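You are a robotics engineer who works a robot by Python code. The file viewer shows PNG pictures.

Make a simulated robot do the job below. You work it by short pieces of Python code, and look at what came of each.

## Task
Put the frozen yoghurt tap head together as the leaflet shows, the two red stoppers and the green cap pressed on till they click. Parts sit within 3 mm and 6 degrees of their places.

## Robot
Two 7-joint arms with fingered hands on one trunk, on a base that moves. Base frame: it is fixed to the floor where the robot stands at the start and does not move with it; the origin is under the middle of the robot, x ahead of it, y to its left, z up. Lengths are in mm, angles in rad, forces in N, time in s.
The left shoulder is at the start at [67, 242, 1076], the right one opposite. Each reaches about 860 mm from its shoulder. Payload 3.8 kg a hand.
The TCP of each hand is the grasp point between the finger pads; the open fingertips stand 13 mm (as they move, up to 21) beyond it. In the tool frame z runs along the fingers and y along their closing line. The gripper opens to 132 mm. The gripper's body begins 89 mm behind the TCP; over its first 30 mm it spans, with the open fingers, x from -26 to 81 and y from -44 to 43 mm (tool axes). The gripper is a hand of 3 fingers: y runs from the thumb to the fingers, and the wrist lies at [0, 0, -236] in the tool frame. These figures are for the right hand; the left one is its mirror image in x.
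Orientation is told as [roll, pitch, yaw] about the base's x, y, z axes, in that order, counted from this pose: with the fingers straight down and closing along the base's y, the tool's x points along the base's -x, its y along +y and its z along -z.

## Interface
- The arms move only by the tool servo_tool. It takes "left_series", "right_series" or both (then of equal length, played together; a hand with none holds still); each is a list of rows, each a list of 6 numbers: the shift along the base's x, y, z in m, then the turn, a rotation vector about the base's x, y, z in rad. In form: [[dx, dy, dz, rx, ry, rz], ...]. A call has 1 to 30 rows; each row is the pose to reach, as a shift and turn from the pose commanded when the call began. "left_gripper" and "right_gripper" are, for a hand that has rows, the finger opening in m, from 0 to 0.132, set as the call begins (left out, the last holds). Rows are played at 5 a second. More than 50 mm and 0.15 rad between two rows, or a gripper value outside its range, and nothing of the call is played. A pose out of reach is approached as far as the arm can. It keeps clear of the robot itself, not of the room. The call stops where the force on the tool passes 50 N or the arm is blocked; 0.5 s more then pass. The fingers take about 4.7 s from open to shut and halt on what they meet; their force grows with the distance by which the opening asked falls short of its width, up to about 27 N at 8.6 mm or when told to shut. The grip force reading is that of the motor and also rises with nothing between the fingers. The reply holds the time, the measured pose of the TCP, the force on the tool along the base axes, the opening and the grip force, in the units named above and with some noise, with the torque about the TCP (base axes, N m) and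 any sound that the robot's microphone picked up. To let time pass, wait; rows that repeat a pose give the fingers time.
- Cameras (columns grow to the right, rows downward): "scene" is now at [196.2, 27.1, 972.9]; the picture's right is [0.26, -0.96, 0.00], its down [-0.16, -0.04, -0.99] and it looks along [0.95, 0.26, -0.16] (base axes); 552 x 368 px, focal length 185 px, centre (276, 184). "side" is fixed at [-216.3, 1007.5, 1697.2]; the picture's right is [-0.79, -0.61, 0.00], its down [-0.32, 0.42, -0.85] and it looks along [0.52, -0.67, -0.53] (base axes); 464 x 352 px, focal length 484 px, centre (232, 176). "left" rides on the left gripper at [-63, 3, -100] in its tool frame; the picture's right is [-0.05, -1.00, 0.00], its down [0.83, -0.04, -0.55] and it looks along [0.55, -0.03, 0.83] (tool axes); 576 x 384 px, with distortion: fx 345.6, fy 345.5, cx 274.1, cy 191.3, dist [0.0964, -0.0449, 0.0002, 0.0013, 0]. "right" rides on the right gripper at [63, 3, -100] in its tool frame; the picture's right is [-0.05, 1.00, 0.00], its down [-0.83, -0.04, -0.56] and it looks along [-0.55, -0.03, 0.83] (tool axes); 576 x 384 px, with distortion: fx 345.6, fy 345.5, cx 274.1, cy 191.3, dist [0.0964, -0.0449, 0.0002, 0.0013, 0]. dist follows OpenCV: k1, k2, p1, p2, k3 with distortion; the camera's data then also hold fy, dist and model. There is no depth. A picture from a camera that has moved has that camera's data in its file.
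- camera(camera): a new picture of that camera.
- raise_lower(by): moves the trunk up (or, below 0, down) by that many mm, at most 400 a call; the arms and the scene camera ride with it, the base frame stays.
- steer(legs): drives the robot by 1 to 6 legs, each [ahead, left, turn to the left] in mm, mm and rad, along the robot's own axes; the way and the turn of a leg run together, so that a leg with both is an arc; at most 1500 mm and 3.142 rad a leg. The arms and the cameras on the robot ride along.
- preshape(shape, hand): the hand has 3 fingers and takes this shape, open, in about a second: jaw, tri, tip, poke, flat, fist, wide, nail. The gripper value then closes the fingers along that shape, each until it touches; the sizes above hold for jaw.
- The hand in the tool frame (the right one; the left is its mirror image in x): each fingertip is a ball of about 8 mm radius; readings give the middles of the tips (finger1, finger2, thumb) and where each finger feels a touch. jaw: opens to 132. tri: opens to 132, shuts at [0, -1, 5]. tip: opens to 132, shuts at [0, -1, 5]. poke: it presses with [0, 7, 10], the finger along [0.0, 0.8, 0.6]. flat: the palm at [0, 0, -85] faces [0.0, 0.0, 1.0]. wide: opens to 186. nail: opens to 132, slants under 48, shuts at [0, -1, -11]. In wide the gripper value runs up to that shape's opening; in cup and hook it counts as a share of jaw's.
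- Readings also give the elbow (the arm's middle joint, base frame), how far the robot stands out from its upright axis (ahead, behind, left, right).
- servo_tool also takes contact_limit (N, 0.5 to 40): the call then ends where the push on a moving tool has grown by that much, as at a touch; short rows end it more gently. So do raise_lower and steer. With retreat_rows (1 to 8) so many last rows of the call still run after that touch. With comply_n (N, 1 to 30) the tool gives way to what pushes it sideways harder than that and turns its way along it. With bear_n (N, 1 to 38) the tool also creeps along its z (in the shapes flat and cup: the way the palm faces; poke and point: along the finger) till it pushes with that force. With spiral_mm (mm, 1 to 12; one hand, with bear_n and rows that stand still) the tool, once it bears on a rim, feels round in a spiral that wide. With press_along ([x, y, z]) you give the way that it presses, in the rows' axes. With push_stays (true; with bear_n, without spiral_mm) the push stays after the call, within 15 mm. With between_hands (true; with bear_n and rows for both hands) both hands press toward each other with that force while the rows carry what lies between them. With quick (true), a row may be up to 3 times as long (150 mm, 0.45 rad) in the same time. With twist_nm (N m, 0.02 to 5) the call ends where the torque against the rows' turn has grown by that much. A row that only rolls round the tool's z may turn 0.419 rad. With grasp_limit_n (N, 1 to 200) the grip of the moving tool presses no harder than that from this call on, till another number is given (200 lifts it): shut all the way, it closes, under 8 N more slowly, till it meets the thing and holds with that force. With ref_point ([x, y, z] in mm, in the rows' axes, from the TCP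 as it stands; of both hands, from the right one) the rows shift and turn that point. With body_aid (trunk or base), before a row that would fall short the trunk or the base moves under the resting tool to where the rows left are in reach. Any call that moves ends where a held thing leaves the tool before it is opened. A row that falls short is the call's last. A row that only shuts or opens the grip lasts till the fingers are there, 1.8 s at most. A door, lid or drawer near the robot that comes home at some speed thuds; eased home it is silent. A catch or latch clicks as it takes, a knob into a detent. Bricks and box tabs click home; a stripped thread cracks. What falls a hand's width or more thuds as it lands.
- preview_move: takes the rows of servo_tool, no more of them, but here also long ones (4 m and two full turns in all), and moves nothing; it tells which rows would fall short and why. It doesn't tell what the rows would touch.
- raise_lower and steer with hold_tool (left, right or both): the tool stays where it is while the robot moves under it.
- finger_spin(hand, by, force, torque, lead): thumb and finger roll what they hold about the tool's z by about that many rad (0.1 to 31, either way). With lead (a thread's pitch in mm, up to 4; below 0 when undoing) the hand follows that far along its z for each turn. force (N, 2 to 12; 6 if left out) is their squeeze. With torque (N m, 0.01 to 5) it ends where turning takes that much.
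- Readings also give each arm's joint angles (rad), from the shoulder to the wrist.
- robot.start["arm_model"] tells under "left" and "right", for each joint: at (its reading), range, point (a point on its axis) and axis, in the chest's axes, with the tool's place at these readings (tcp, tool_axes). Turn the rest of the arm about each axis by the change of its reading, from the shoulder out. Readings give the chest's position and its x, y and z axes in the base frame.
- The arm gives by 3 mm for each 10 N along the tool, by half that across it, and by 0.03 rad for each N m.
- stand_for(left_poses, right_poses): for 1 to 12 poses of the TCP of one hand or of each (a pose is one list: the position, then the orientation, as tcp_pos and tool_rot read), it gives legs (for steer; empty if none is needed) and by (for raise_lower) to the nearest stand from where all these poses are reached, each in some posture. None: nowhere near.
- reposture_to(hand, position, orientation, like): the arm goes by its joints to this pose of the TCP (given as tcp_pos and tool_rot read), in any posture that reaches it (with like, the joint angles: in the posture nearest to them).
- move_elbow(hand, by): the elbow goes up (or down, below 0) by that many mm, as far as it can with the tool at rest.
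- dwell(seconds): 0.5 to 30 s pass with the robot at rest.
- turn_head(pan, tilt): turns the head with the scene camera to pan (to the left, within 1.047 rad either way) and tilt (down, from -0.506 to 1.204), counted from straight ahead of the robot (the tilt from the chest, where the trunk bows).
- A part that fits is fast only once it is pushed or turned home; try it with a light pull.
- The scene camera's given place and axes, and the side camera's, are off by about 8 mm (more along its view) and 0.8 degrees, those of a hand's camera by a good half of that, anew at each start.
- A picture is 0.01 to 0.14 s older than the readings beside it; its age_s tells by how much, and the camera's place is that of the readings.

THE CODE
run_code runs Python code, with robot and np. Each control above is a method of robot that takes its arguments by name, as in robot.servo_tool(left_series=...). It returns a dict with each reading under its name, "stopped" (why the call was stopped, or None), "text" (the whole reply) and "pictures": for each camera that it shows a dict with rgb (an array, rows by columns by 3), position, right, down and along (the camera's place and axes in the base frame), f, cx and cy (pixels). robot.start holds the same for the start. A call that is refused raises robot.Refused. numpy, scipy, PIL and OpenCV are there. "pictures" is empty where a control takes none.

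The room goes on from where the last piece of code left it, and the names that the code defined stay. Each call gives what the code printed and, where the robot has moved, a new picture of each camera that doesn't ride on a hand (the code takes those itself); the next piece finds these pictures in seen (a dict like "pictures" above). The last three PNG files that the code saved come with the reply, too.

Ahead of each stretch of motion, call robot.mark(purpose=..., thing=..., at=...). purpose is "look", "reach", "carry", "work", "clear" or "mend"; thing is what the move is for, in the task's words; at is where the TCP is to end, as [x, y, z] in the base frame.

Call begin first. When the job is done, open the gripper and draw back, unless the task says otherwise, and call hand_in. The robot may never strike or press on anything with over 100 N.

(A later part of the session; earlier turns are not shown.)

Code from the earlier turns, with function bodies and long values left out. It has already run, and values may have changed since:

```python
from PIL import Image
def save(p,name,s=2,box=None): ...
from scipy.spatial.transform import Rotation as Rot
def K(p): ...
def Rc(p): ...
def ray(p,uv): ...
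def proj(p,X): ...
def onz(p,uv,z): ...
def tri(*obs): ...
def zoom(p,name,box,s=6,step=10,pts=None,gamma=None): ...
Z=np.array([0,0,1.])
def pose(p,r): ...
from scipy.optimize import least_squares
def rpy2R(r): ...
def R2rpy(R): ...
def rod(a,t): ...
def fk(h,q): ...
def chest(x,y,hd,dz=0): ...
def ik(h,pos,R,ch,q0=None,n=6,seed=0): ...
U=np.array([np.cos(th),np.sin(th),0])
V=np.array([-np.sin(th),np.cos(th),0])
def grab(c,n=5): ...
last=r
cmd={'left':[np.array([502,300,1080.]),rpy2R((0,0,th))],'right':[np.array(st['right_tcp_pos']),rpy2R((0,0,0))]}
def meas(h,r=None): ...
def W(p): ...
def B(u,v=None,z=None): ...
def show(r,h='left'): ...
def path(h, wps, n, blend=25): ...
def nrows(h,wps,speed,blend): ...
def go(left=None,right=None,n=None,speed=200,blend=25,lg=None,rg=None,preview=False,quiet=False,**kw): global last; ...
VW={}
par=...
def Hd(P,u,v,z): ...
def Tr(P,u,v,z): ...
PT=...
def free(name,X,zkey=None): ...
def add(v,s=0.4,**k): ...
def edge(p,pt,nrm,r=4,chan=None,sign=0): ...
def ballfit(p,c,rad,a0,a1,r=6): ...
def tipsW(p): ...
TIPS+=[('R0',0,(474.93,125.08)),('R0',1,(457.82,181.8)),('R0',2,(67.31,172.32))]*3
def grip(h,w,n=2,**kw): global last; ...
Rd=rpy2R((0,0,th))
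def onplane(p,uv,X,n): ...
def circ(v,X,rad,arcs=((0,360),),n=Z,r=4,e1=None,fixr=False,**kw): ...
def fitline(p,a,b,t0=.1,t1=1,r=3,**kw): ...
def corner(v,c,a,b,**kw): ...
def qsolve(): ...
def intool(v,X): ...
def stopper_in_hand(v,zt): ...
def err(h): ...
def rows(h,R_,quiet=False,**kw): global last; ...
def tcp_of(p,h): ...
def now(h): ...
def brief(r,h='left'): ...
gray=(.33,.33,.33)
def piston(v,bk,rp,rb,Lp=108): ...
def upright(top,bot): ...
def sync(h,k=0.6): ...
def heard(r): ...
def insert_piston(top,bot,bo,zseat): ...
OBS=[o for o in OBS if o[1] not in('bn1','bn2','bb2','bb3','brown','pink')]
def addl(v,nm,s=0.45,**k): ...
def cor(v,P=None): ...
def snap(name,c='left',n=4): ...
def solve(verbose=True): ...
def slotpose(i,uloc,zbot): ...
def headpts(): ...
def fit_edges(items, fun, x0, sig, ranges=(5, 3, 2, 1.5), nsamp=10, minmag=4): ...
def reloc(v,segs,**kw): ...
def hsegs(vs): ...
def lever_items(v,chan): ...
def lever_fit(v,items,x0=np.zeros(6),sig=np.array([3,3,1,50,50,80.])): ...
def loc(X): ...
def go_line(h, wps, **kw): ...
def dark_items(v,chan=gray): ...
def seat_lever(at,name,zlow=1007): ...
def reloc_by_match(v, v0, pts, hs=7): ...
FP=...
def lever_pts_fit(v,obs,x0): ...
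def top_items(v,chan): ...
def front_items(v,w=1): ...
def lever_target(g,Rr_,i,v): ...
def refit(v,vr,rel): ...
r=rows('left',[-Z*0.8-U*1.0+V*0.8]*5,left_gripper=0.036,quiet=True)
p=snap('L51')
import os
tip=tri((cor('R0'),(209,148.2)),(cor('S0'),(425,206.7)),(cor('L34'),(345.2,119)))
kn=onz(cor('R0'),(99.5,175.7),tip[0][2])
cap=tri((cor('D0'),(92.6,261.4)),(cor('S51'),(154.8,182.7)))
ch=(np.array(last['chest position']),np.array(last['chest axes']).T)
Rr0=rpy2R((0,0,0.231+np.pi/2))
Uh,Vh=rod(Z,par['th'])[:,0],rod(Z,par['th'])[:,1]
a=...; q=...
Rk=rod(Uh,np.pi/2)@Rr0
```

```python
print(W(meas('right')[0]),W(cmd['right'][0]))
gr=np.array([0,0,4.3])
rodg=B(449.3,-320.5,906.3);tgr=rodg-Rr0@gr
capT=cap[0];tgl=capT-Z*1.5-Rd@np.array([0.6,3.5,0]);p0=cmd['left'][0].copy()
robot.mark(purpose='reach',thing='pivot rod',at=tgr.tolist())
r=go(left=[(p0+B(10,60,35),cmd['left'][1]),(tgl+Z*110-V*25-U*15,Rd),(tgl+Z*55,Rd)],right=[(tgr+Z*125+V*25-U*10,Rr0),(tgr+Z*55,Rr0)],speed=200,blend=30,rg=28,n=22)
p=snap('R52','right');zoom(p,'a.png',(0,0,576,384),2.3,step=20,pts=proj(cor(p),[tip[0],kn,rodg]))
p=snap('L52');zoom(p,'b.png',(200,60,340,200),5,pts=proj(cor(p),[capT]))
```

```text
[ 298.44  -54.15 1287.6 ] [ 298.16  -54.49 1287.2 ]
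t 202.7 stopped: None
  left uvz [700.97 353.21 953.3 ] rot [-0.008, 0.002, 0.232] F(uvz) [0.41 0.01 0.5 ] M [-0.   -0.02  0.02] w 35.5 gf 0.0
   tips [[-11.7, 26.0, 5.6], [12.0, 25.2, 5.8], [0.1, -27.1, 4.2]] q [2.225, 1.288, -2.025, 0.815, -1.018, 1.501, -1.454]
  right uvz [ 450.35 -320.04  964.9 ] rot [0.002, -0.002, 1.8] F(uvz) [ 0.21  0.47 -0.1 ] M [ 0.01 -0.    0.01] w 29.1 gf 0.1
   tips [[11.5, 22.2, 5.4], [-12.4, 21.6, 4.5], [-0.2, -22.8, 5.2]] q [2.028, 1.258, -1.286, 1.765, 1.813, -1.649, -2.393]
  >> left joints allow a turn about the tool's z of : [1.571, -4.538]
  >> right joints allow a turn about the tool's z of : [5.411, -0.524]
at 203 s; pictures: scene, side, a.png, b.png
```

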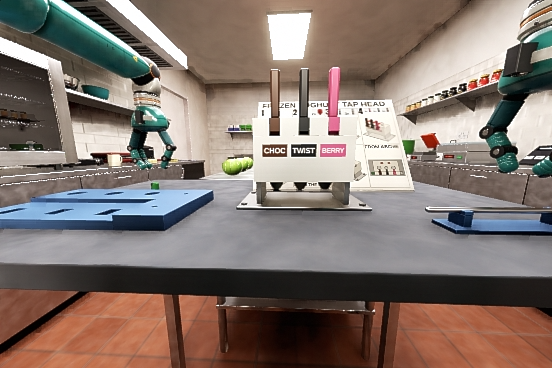

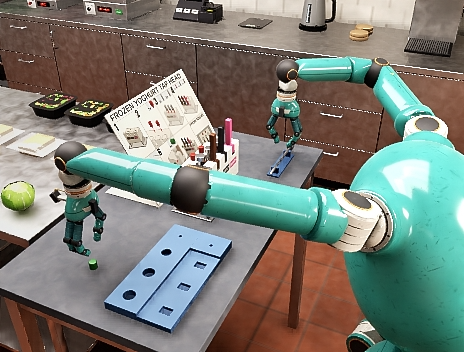

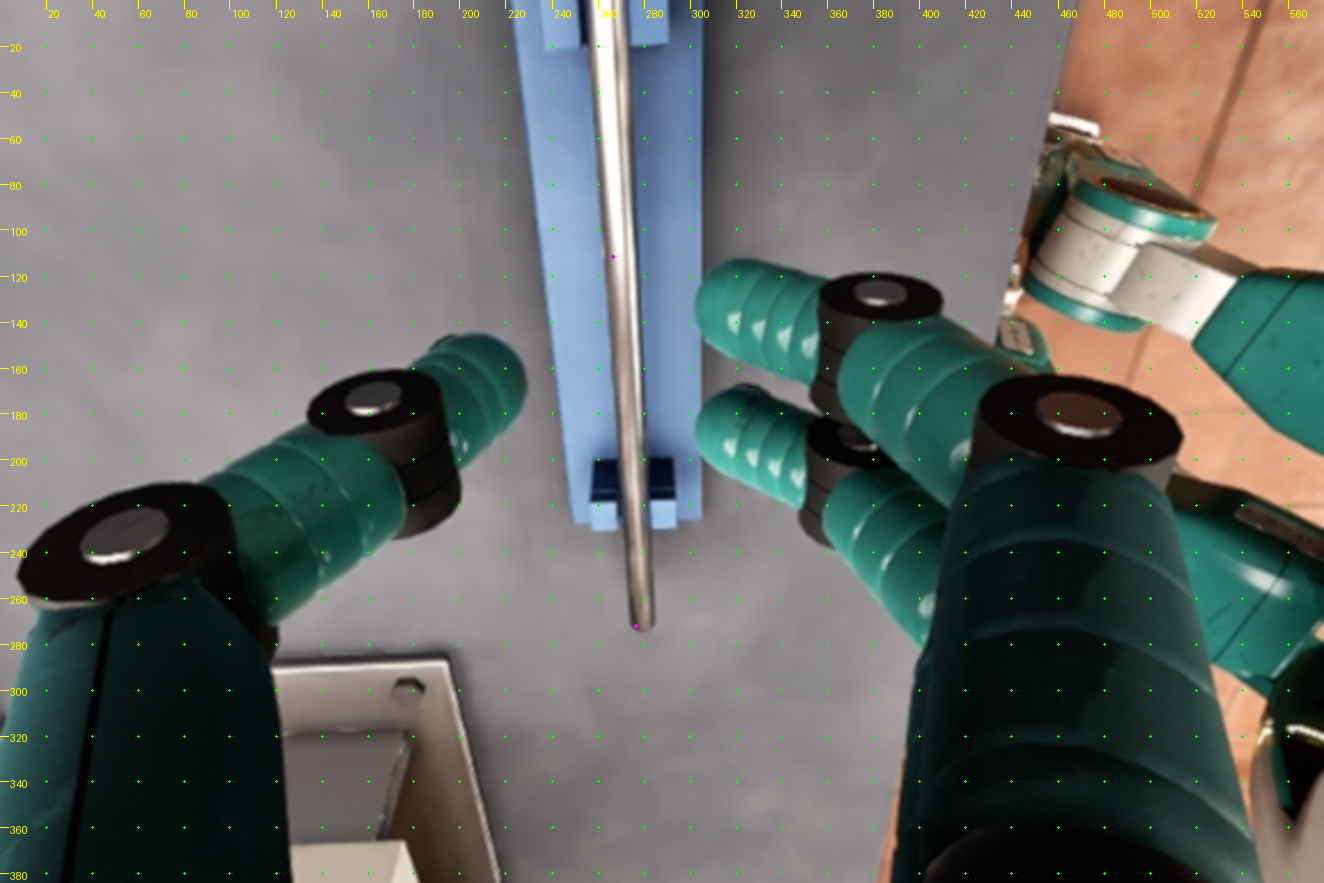

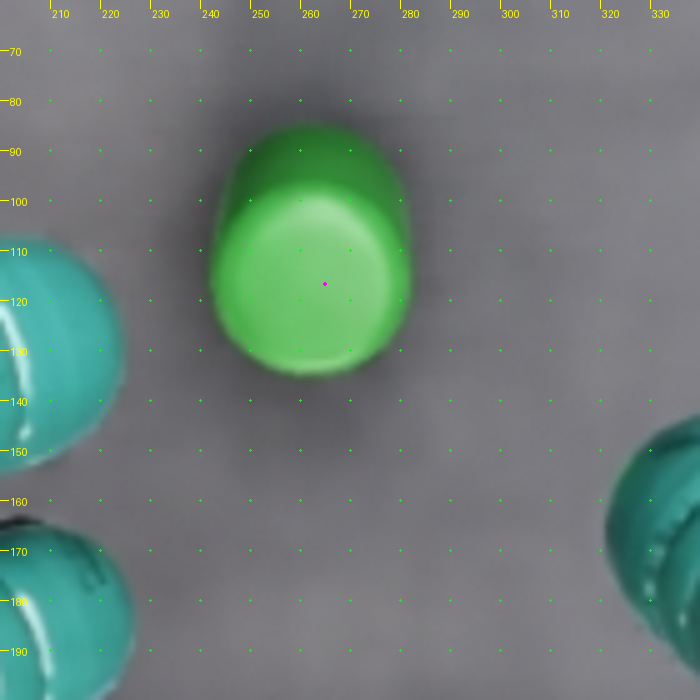

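```python
free('rodtip',tip[0]);free('cap',capT)
add('R0',0.6,rodtip=(209,148.2));add('S0',0.6,rodtip=(425,206.7));add('L34',0.6,rodtip=(345.2,119))
add('D0',0.6,cap=(92.6,261.4));add('L52',0.5,cap=circ('L52',capT,10,((100,260),),chan=(-.5,1,-.5),sign=-1,r=5))
v='R52'
add(v,0.4,plateFR=corner(v,(194.5,286.5),(130,289.5),(213,365),chan=gray),botFR=corner(v,(176.8,365.5),(135,367.5),(181.5,382)))
add(v,1.0,rodtip=(279.7,273.3))
for i,c,rad,a0,a1 in [(0,(323,134),21,130,275),(1,(322,188),19,130,250),(2,(207,168),22,-90,40)]:
    uv=ballfit(VW[v],c,rad,a0,a1,r=4)[0];TIPS.append((v,i,uv));print(uv,proj(cor(v),tipsW(VW[v])[i]))
keep={k:par[k] for k in par if '.' in k and k.split('.')[0] not in {o[0] for o in OBS}}
for k in keep: par.pop(k)
solve(False);par.update(keep)
print({k:round(par[k],3) for k in par if k[:4] in('left','righ','rodt','cap_') or k in('th','hu','hv','zb','zt','ru','rz','zp')})
def rodline(v,A,Bq,rr=3.4):
    c=cor(v);ls=[]
    d=(Bq-A)/np.linalg.norm(Bq-A);n=np.cross(d,(A+Bq)/2-c['position']);n/=np.linalg.norm(n)
    for s in(1,-1):
        a,b=proj(c,[A+s*rr*n,Bq+s*rr*n]);l=fitline(c,a,b,0,1,r=2.5);ls.append(l*np.sign(l@n))
    mid=(ls[0]+ls[1]);mid/=np.linalg.norm(mid);ang=np.arccos(ls[0]@ls[1])
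    dist=np.linalg.norm(np.cross(A-c['position'],d))
    print('  dia',ang*dist,'offsets',[(W(X-((X-c['position'])@mid)*mid)) for X in (A,Bq)]);return mid
t_=PT['rodtip'](par)
rodline('R52',t_-V*150,t_-V*65)
```

```text
circ [699.35 357.58 898.7 ] r 9.68 med 0.00
  corner (194.5, 286.5) -> [194.4  287.16]
  corner (176.8, 365.5) -> [175.89 365.57]
[322.24 134.18] [[322.53 132.4 ]]
[320.17 188.16] [[319.54 188.68]]
[207.26 168.22] [[204.52 165.95]]
  res L2 pkntR [-2.09  0.44]
  res L2 pknrR [ 1.41 -0.39]
  res L14 pkbbL [1.15 0.17]
  res L14 pkbbR [-1.36  0.61]
rms 0.692281124910493
{'th': 0.23, 'hu': 527.605, 'hv': -46.273, 'zt': 1038.903, 'zb': 1009.132, 'zp': 883.693, 'ru': 12.736, 'rz': 1024.158, 'left0': 0.743, 'left1': 5.813, 'left2': -5.745, 'left3': 5.08, 'left4': -1.403, 'left5': 0.615, 'right0': 4.276, 'right1': 3.657, 'right2': -11.043, 'right3': -4.421, 'right4': -3.05, 'right5': -2.69, 'rodtip_u': 447.854, 'rodtip_v': -202.176, 'rodtip_z': 905.81, 'cap_u': 699.014, 'cap_v': 357.364, 'cap_z': 898.646}
  dia 5.260232320394756 offsets [array([ 447.7 , -352.18,  905.8 ]), array([ 447.43, -267.18,  905.8 ])]
at 203 s; pictures: none, as the robot has not moved
```

```python
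sync('right',0.5)
rodg=B(447.6,-318.5,905.8);tgr=rodg-Rr0@gr
robot.mark(purpose='reach',thing='pivot rod',at=tgr.tolist())
r=go(right=[(tgr,Rr0)],speed=70,rg=20,quiet=True);brief(r,'right')
p=snap('R53','right');print(intool('R53',rodg))
s=snap('S53','scene');reloc_by_match('S53','S0',FP)
zoom(s,'b.png',(470,160,552,235),9,pts=proj(cor(s),np.r_[tipsW(p),[rodg]]))
zoom(p,'a.png',(140,0,440,384),2.5,step=20,pts=proj(cor(p),[t_,kn,rodg,PT['plateFR'](par)]))
```

```text
sync [ 0.48 -0.22 -0.03] [ 1.49  2.4  -1.79]
t 204.1 cmd [ 447.6 -318.5  910.1] cam [ 446.96 -320.4   909.98] tcp [ 447.15 -319.21  910.3 ] F [0.36 0.23 0.2 ] mean None w 20.6 0.0 HEARD None STOP 
[-1.9  -0.67  4.19]
  match S53 [ 0.02 -0.05  0.    0.02  0.02  0.53] 0.05210747117437917
at 204 s; pictures: scene, side, b.png, a.png
```

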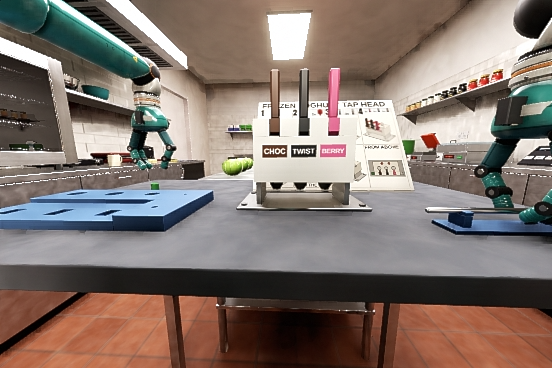

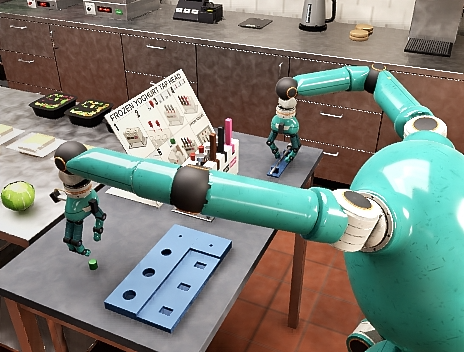

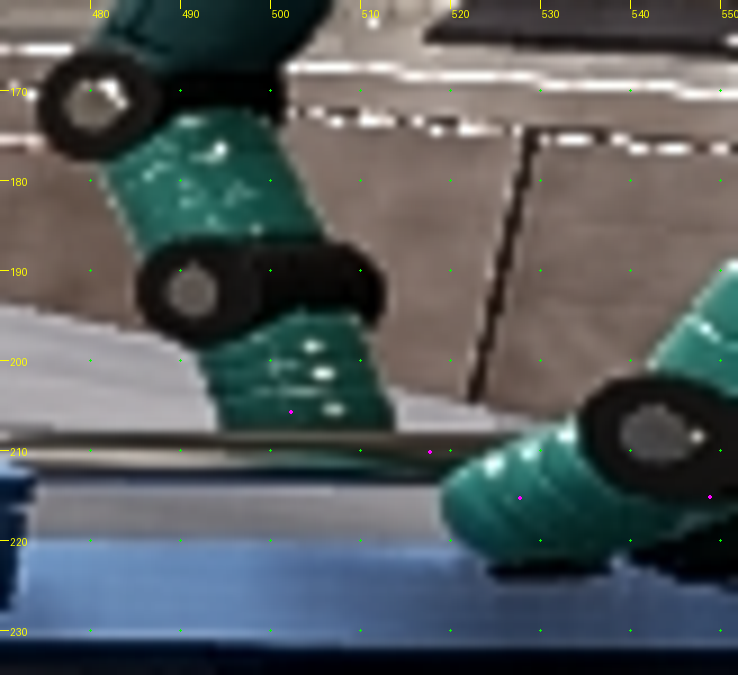

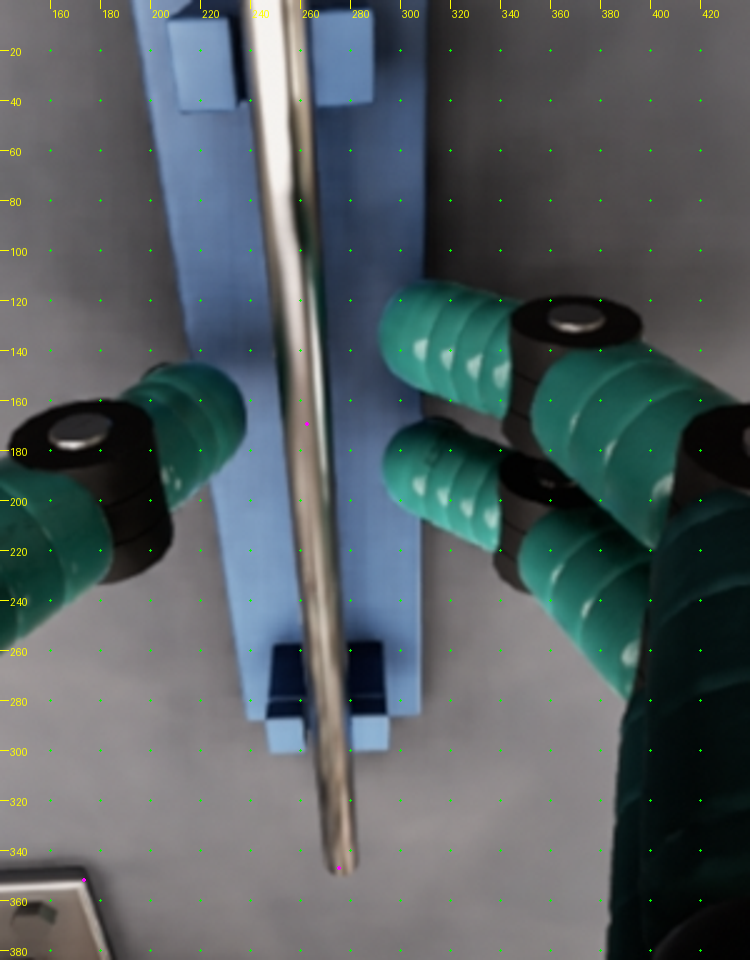

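```python
r=grip('right',0,1,grasp_limit_n=16)
p=snap('R54','right')
assert r.get('right_touch') and all(t is not None for t in r['right_touch'])
Uh,Vh=rod(Z,par['th'])[:,0],rod(Z,par['th'])[:,1]
holeR=Hd(par,13,-par['hw'],par['zb']+15);holeL=Hd(par,13,par['hw'],par['zb']+15)
tgr=holeR-Vh*(118+10)-Rr0@gr;p0=cmd['right'][0].copy()
robot.mark(purpose='carry',thing='pivot rod',at=(tgr+Vh*94).tolist())
r=go(right=[(p0+Z*45,Rr0),(tgr-Vh*25,Rr0),(tgr,Rr0)],speed=110,blend=20)
p=snap('R55','right');s=snap('S55','scene');reloc_by_match('S55','S0',FP)
zoom(p,'a.png',(200,250,360,384),6,pts=proj(cor(p),[holeR,PT['midFR'](par),PT['topFR'](par),PT['botFR'](par)]))
zoom(s,'b.png',(340,95,500,155),8,pts=proj(cor(s),np.r_[tipsW(p),[holeR,holeR-Vh*10,holeR-Vh*100,holeR-Vh*200]]))
zoom(p,'c.png',(0,0,576,384),1.5,step=40)
```

```text
t 205.6 stopped: None
  right uvz [ 447.23 -319.33  910.6 ] rot [0.002, -0.002, 1.8] F(uvz) [ 0.29 -0.99 -0.8 ] M [-0.05  0.01  0.03] w 3.0 gf 15.9
   tips [[12.2, 8.4, 5.3], [-11.8, 7.5, 4.5], [0.1, -10.7, 4.3]] q [1.937, 1.253, -1.332, 1.819, 1.738, -1.539, -2.37]
  >> left_mean force : [0.1, -0.14, 0.14]
  >> right_mean force : [-0.1, -0.01, 0.02]
  >> right_touch : [[11.6, 3.3, 5.4], [-11.9, 2.4, 5.1], [-0.2, -4.6, 4.1]]
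  >> right joints allow a turn about the tool's z of : [5.411, -0.524]
t 208.7 stopped: None
  right uvz [ 542.49 -261.22 1029.5 ] rot [0.002, -0.003, 1.8] F(uvz) [-0.48 -0.3  -0.4 ] M [0. 0. 0.] w 2.9 gf 15.8
   tips [[12.2, 8.4, 5.3], [-11.8, 7.5, 4.5], [0.1, -10.7, 4.3]] q [2.192, 0.901, -1.309, 1.243, 1.808, -1.777, -2.515]
  >> right_touch : [[11.9, 2.7, 4.8], [-11.6, 2.5, 5.3], [-0.7, -5.0, 4.6]]
  >> right joints allow a turn about the tool's z of : [5.934, -0.349]
  match S55 [ 0.11 -0.02  0.14  0.18 -0.31 -0.62] 0.08105467477739284
at 209 s; pictures: scene, side, a.png, b.png, c.png
```

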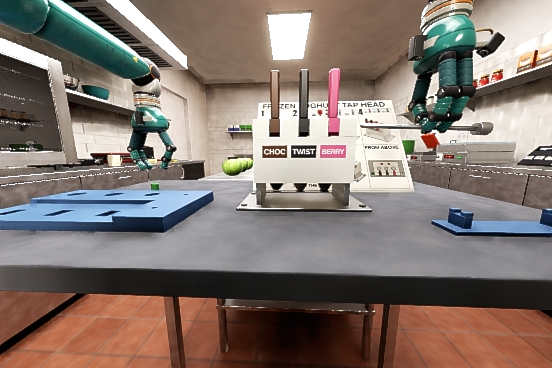

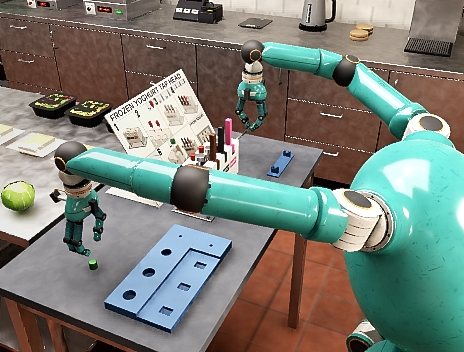

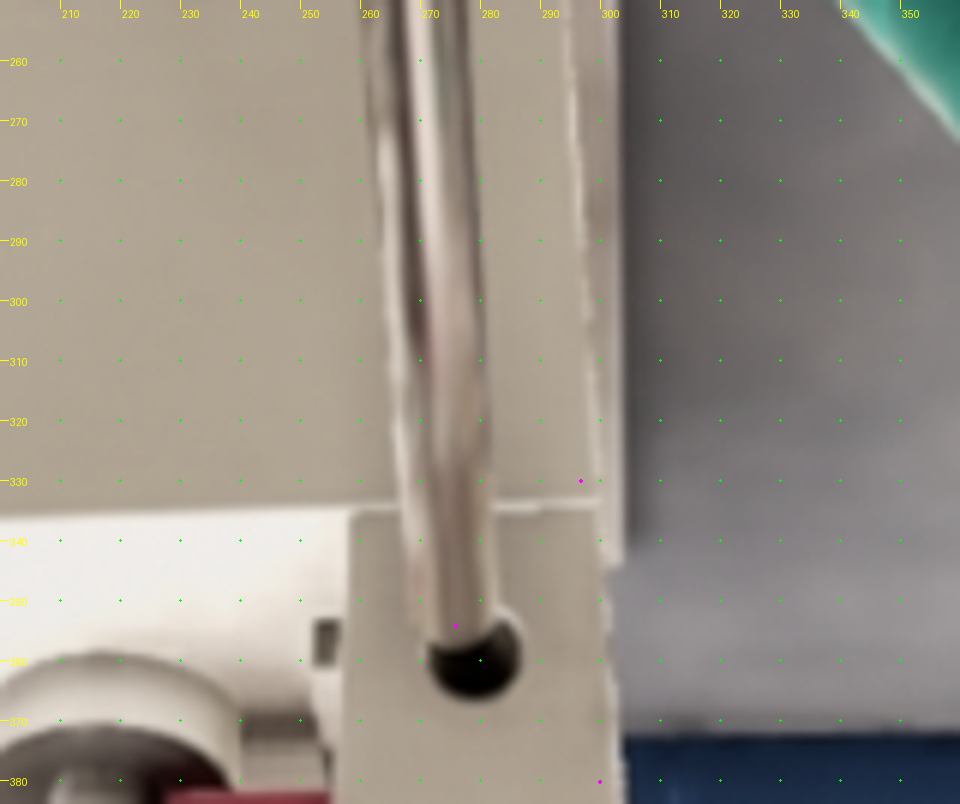

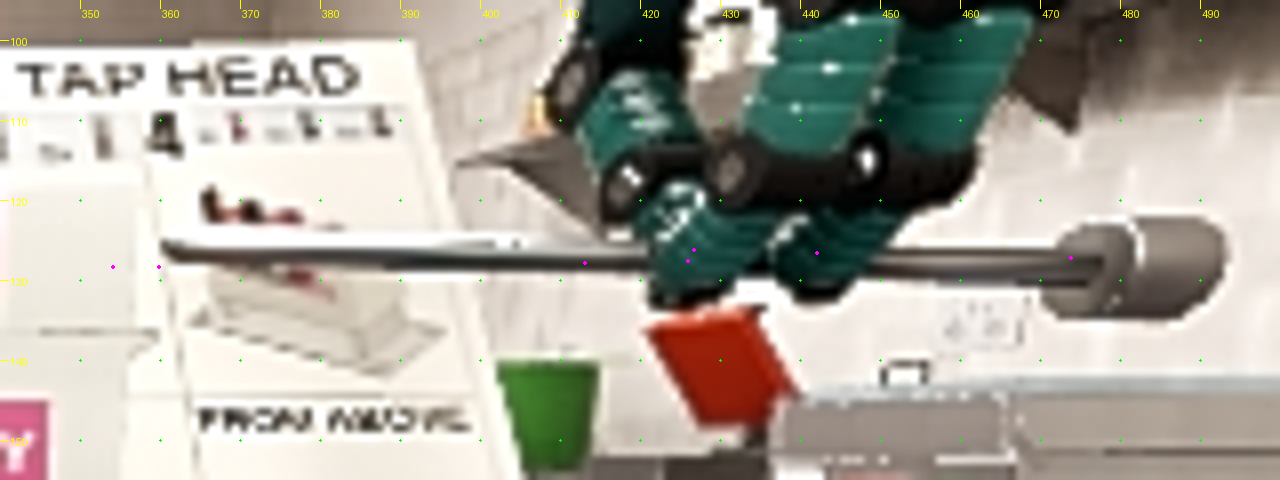

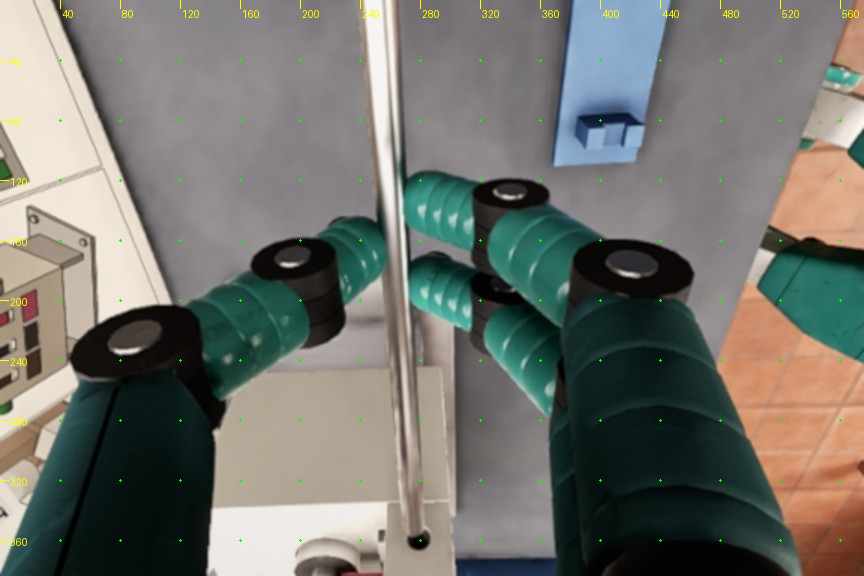

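```python
def reloc_pts(v,obs):
    def f(x):
        P=dict(par);P.update({v+'.'+str(i):x[i] for i in range(6)})
        return np.r_[((proj(cor(v,P),[o[0] for o in obs])-np.array([o[1] for o in obs]))/0.4).ravel(),x/np.array([1.2,1.2,1.2,3,3,3])]
    s=least_squares(f,np.zeros(6),loss='soft_l1');par.update({v+'.'+str(i):float(s.x[i]) for i in range(6)});print('  reloc',v,s.x,s.fun[:-6]*.4)
v='R55';hw=par['hw']
c0=corner(v,(294,244.7),(281,245),(298,305),chan=gray);c1=corner(v,(258,335),(205,336),(255.5,380),chan=gray)
hc=circ(v,onplane(cor(v),(278.5,358.7),holeR,Vh),4.4,((-50,100),),n=-Vh,e1=Z.copy(),chan=gray,sign=1,fixr=True,r=3)
reloc_pts(v,[(PT['botFR'](par),c0),(Hd(par,26,-hw,par['zb']),c1),(holeR,hc),(PT['midFR'](par),(299.7,333.7))])
print('tip in tool (R54)',intool('R54',onz(cor('R54'),(276,349.5),905.8+2)),intool('R53',t_))
sc=cor('S55')
for uv in [(360,125.3),(390,126.1),(460,128.1),(475.5,128.6),(487,128.4)]: print(loc(onplane(sc,uv,holeR+Uh*2,Uh)))
print('hole z',holeR[2],'hand',loc(tcp_of(dict(VW[v],position=VW[v]['position']+cor(v)['position']-cor(dict(VW[v],name=''))['position']),'right')[0]))
a=Image.new('RGB',(1000,560))
for i,vv in enumerate(['R54','R55']):
    zoom(VW[vv],'t.png',(250,320,300,376),10,step=10);a.paste(Image.open('t.png'),(500*i,0))
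os.remove('t.png');a.save('a.png')
for vy in (-99,-98,-97): print(vy,loc(onplane(cor(v),(275.3,351.5),Hd(par,0,vy,0),Vh)))
for uv in [(252,10),(262.5,165)]: print(loc(onz(cor(v),uv,1023)))
```

```text
corner (294, 244.7) -> [294.6  244.17]
  corner (258, 335) -> [258.69 334.39]
  circ [ 539.28 -134.29 1026.93] r 4.40 med 0.00
  reloc R55 [-1.1  -1.44  0.99  0.66 -4.17 -0.57] [-0.27  0.18 -0.66  0.33  0.15 -0.97  0.48 -0.04]
tip in tool (R54) [-117.77   -1.36    2.62] [-118.22   -1.53    4.25]
[  15.    -98.59 1029.49]
[  15.   -149.99 1027.66]
[  15.   -267.46 1023.27]
[  15.   -293.02 1022.22]
[  15.   -311.72 1022.38]
hole z 1024.131623074964 hand [  12.5  -216.56 1028.22]
-99 [  14.73  -99.   1026.85]
-98 [  14.78  -98.   1026.24]
-97 [  14.83  -97.   1025.63]
[  13.04 -268.41 1023.  ]
[  13.71 -216.15 1023.  ]
at 209 s; pictures: a.png
```

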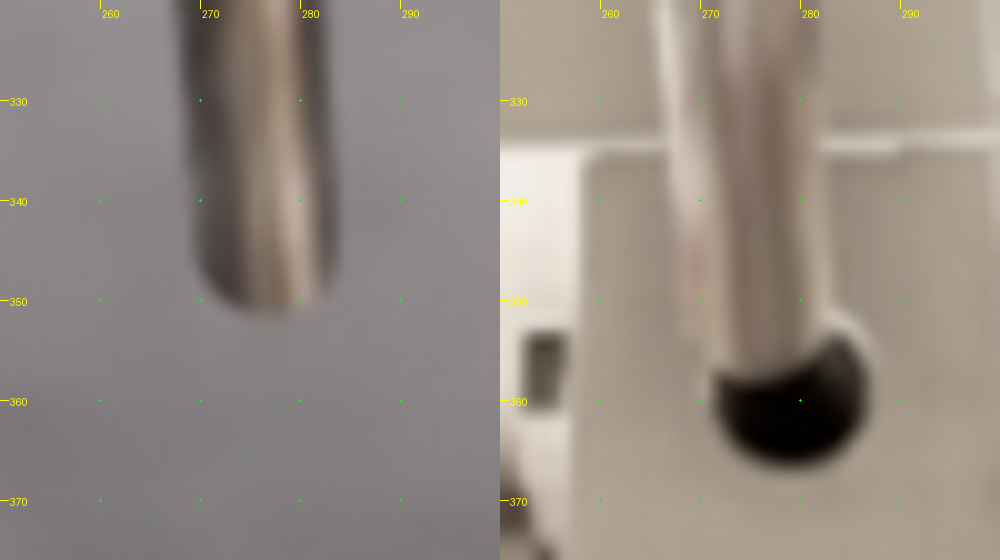

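```python
tipw=Hd(par,14.7,-98.5,1029.1);gw=Hd(par,13.7,-216.5,1024.5);tcpw=Hd(par,12.5,-216.56,1028.4)
a_=(tipw-gw)/np.linalg.norm(tipw-gw);dR=Rot.from_rotvec(np.cross(a_,Vh)).as_matrix()
c0_,R0_=cmd['right'][0].copy(),cmd['right'][1].copy()
def rod_at(vt,du=0,dz=0):
    t=Hd(par,13+du,vt,holeR[2]+dz);return (c0_+(t-dR@(tipw-tcpw))-tcpw,dR@R0_)
robot.mark(purpose='work',thing='pivot rod',at=rod_at(-5)[0].tolist())
r=go_line('right',[rod_at(-94),rod_at(-5)],speed=30,blend=1.5,contact_limit=4)
s=snap('S56','scene');zoom(s,'b.png',(320,95,500,155),7,pts=proj(cor(s),[holeR,holeR-Vh*10,holeR-Vh*100,holeR-Vh*200]))
p=snap('R56','right');zoom(p,'a.png',(160,100,400,384),3,step=20,pts=proj(cor(p),[holeR]))
print('tip at',loc(meas('right')[0])[1]+118)
```

```text
t 214.0 cmd [ 540.54 -168.73 1028.06] cam [ 540.33 -169.67 1028.05] tcp [ 540.7 -169.1 1028.4] F [-1.5  -0.27 -1.  ] mean None w 2.7 15.9 HEARD None STOP 
tip at -4.889620271626612
at 214 s; pictures: scene, side, b.png, a.png
```

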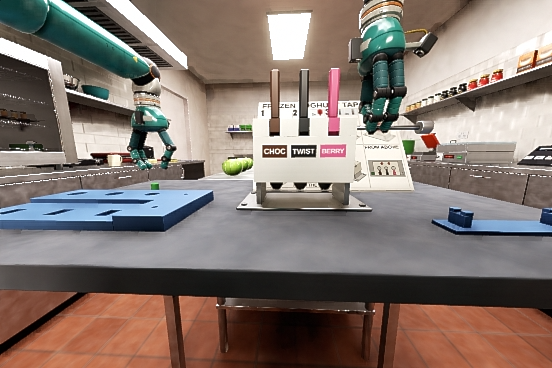

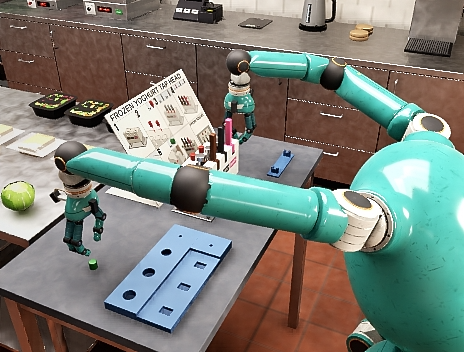

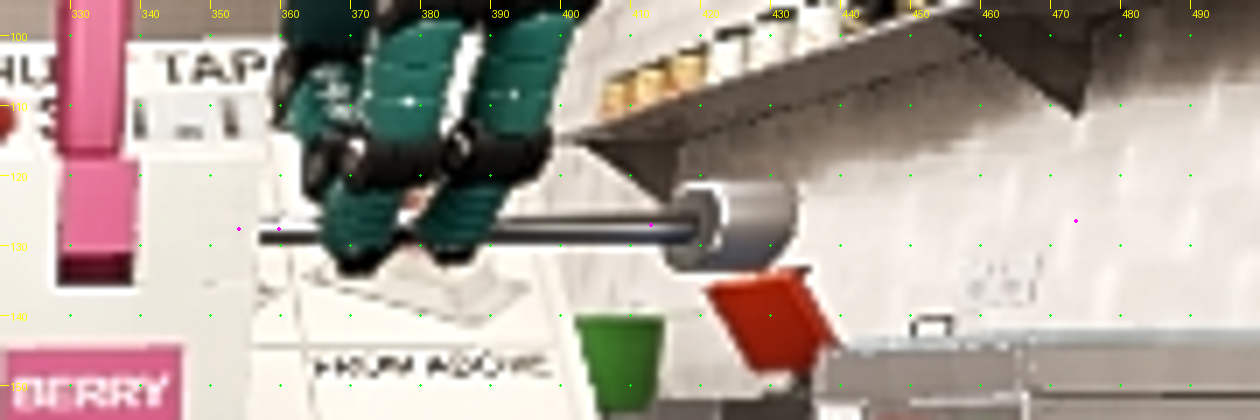

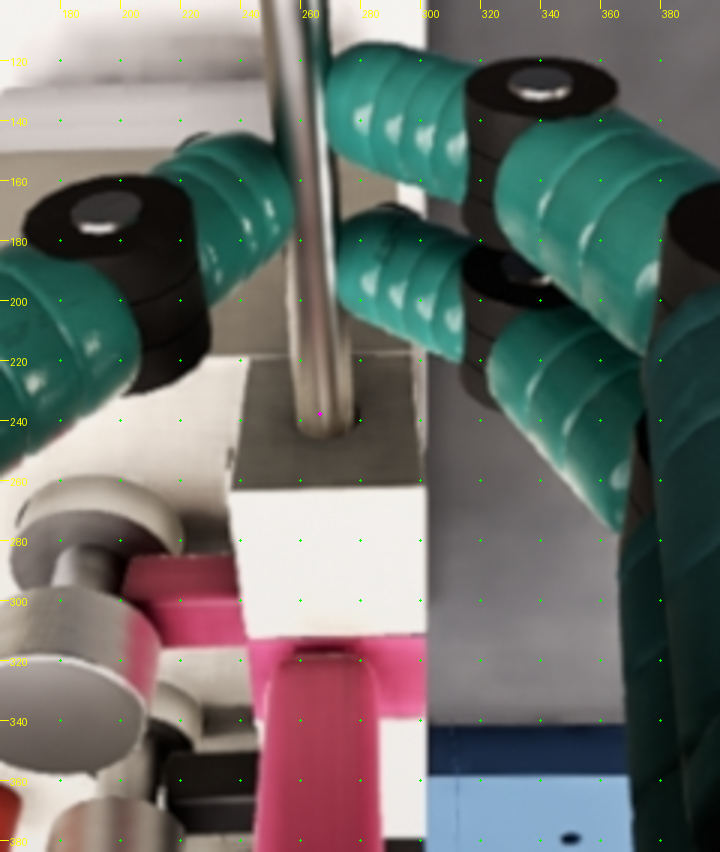

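```python
sc=cor('S56');print([loc(onplane(sc,uv,holeR,Uh)) for uv in [(419,127.3),(429.5,127.3),(424,121),(424,133.7)]])
ft=np.array([-12,7.5,5.])
def push_at(vb,dz=-1.0): return (Hd(par,13,vb,holeR[2]+dz)-Rr0@ft,Rr0)
robot.mark(purpose='reach',thing='pivot rod',at=push_at(-235)[0].tolist())
r=grip('right',34,1);sync('right',0.5)
p0=cmd['right'][0].copy()
r=go(right=[(p0-Vh*128+Z*1,Rr0)],speed=130,quiet=True);brief(r,'right')
r=go(right=[push_at(-233)],n=7,rg=0,quiet=True,grasp_limit_n=16);show(r,'right')
s=snap('S57','scene');zoom(s,'b.png',(320,95,500,155),7,pts=proj(cor(s),[holeR,holeR-Vh*10,holeR-Vh*100,holeR-Vh*200]))
p=snap('R57','right');zoom(p,'a.png',(0,0,576,384),2,step=40,pts=proj(cor(p),[holeR]))
```

```text
[array([  13.  , -198.03, 1023.79]), array([  13.  , -215.51, 1023.63]), array([  13.  , -205.06, 1034.14]), array([  13.  , -207.7 , 1013.01])]
t 215.3 stopped: None
  right uvz [ 540.7 -169.1 1028.5] rot [-0.002, 0.037, 1.81] F(uvz) [-0.65 -0.16 -0.1 ] M [ 0.01 -0.02  0.  ] w 31.6 gf 0.0
   tips [[12.3, 24.7, 5.8], [-12.1, 25.7, 5.9], [0.1, -26.3, 4.2]] q [2.253, 0.703, -1.319, 1.208, 1.806, -1.778, -2.358]
  >> left_mean force : [-0.08, 0.03, 0.11]
  >> right_mean force : [-0.05, -0.17, -0.18]
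  >> right joints allow a turn about the tool's z of : [5.76, -0.524]
sync [-0.04 -0.6   0.22] [ 2.42 -1.67 -0.19]
t 217.4 cmd [ 541.18 -297.03 1029.17] cam [ 540.36 -298.15 1029.11] tcp [ 541.23 -296.32 1029.  ] F [ 0.68 -0.16 -0.5 ] mean None w 31.7 0.0 HEARD None STOP 
t 220.1 stopped: None
  right uvz [ 549.45 -291.33 1028.8 ] rot [-0.002, -0.001, 1.801] F(uvz) [ 0.37 -0.19 -0.1 ] M [0.   0.01 0.03] w 0.1 gf 3.2
   tips [[12.1, 3.3, 5.6], [-11.7, 4.1, 5.4], [-0.4, -5.2, 4.1]] q [2.178, 0.927, -1.295, 1.189, 1.782, -1.794, -2.597]
  >> right joints allow a turn about the tool's z of : [5.76, -0.349]
at 220 s; pictures: scene, side, b.png, a.png
```

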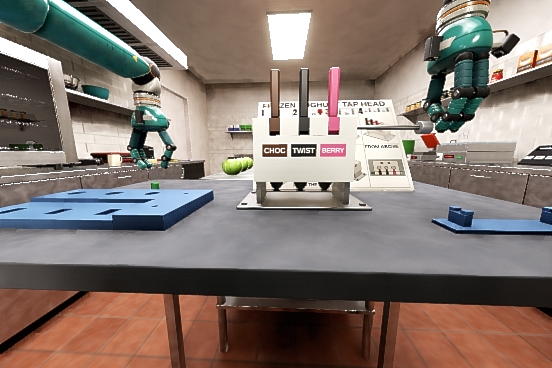

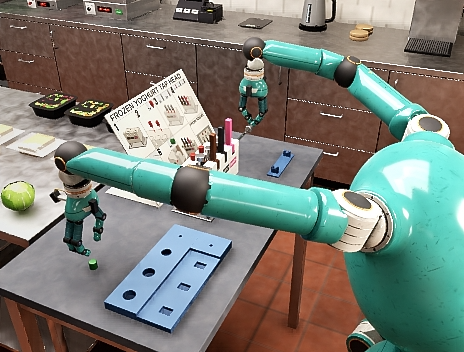

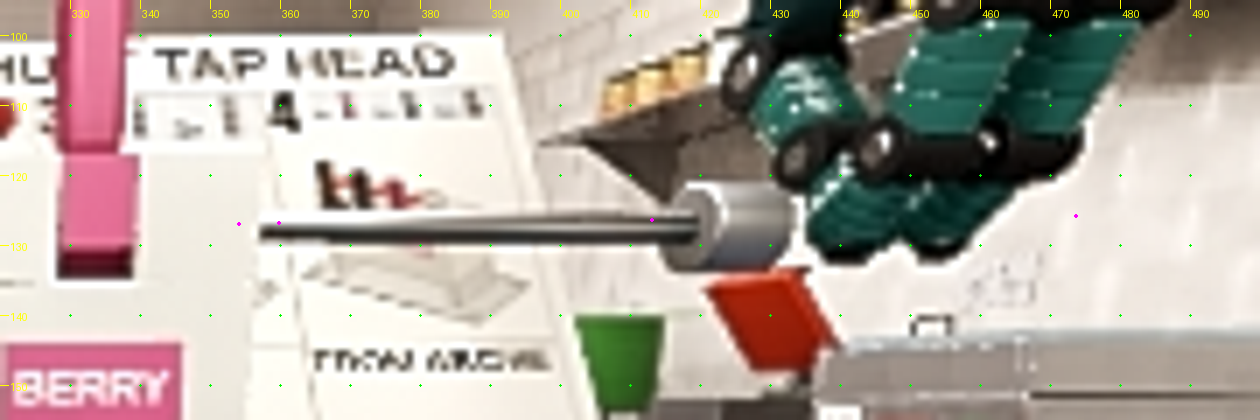

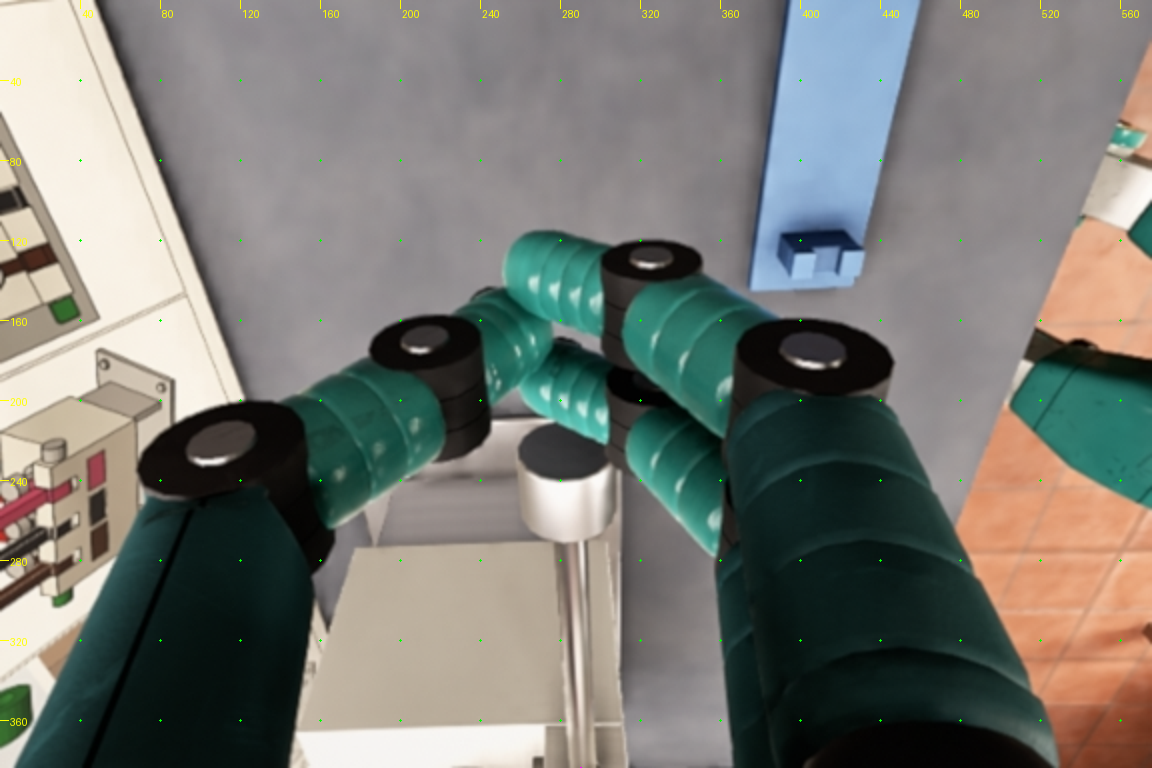

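```python
ft=np.array([-12,4.,5.3])
robot.mark(purpose='work',thing='pivot rod',at=push_at(-111)[0].tolist())
r=go_line('right',[push_at(-224),push_at(-106,-0.3)],speed=40,blend=2,contact_limit=5)
print('ball at',loc(meas('right')[0])[1]+12, r.get('right_touch'))
s=snap('S58','scene');zoom(s,'b.png',(230,60,400,150),7)
p=snap('R58','right');zoom(p,'a.png',(0,0,576,384),2,step=40,pts=proj(cor(p),[holeR]))
```

```text
t 226.6 cmd [ 545.26 -170.21 1029.1 ] cam [ 545.41 -170.9  1029.52] tcp [ 545.58 -170.21 1029.  ] F [-0.03 -3.28  0.7 ] mean None w 0.1 2.6 HEARD None STOP stopped in row 24 (right hand): the force on the tool changed by as much as was asked; the
ball at -112.03034968831034 [None, [-15.1, 6.0, 2.3], None]
at 227 s; pictures: scene, side, b.png, a.png
```

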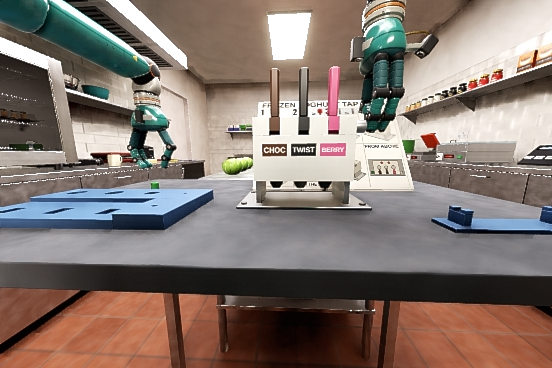

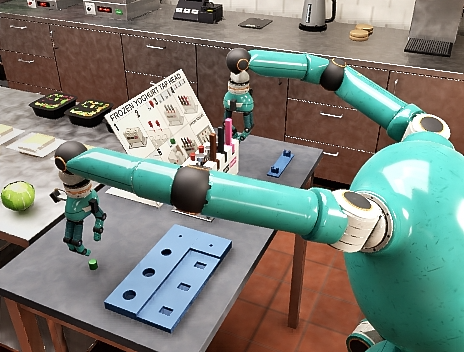

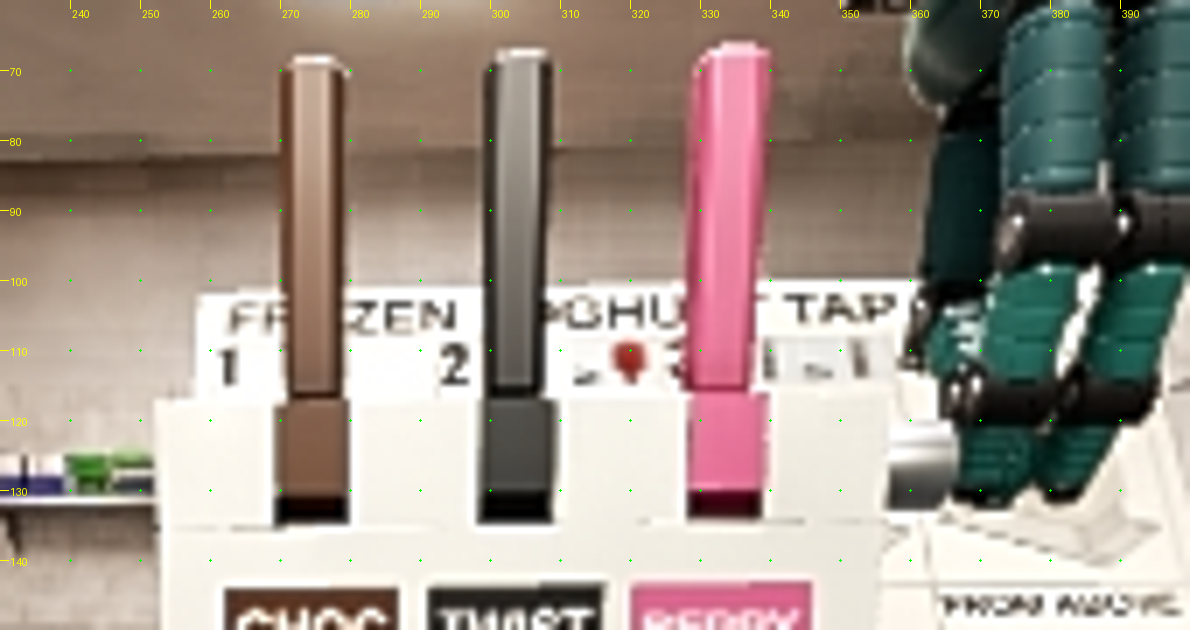

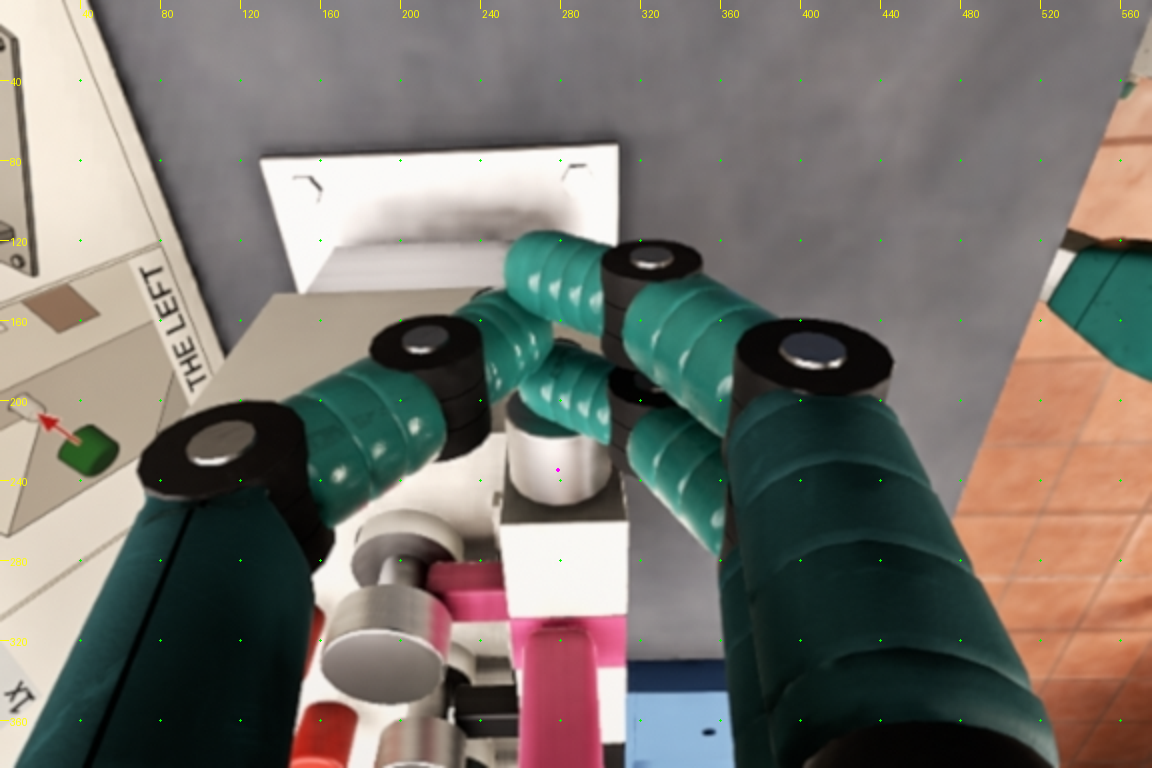

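```python
sync('left',0.5)
capT=PT['cap'](par);tgl=capT-Z*1.5-Rd@np.array([0.6,3.5,0])
robot.mark(purpose='reach',thing='green cap',at=tgl.tolist())
r=go(left=[(tgl,Rd)],speed=70,lg=30,quiet=True);brief(r)
p=snap('L59');zoom(p,'a.png',(170,90,370,240),4,step=10,pts=proj(cor(p),[capT]));print(intool('L59',capT))
green=(-.5,1,-.5)
def cap_in_hand(v,zt,arcs1=((-100,70),),arcs2=((115,178),)):
    p=VW[v];T,R=p['tcp'];out=[];c=cor(v)
    off=c['position']-cor(dict(p,name=''))['position']
    for z,arcs in ((zt+1,arcs1),(zt+17,arcs2)):
        X=T+off+R@np.array([0.5,3.5,z])
        uv=circ(v,X,10,arcs,n=-R[:,2],e1=R[:,0].copy(),chan=(0,1,-1),sign=-1,fixr=(z>zt+5),r=5)
        out.append(intool(v,onplane(c,uv,X,R[:,2])-off))
    print(v,out);return out
zc=intool('L59',capT)[2];o=cap_in_hand('L59',zc);o=cap_in_hand('L59',zc,((-85,85),),((115,245),))
print('stopper ref',intool('L15',onz(cor(dict(VW['L15'],name='')),(264.3,174.7),VW['L15']['tcp'][0][2]+2.3)))
```

```text
sync [ 0.93 -0.43  1.24] [-6.3   0.59  7.01]
t 228.2 cmd [699.61 353.86 897.15] cam [700.55 352.58 897.82] tcp [700.66 353.18 896.7 ] F [-0.35  0.28  0.2 ] mean None w 29.4 0.2 HEARD None STOP 
[ 1.51  4.78 -0.86]
  circ [699.18 357.6  897.64] r 9.72 med 0.05
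  circ [700.38 357.68 881.64] r 10.00 med 0.04
L59 [array([1.34, 5.03, 0.14]), array([ 0.12,  5.22, 16.14])]
  circ [699.11 357.58 897.64] r 9.66 med 0.05
  circ [700.29 357.5  881.64] r 10.00 med 0.05
L59 [array([1.41, 5.01, 0.14]), array([ 0.22,  5.04, 16.14])]
stopper ref [ 0.97  3.53 -2.29]
at 228 s; pictures: scene, side, a.png
```

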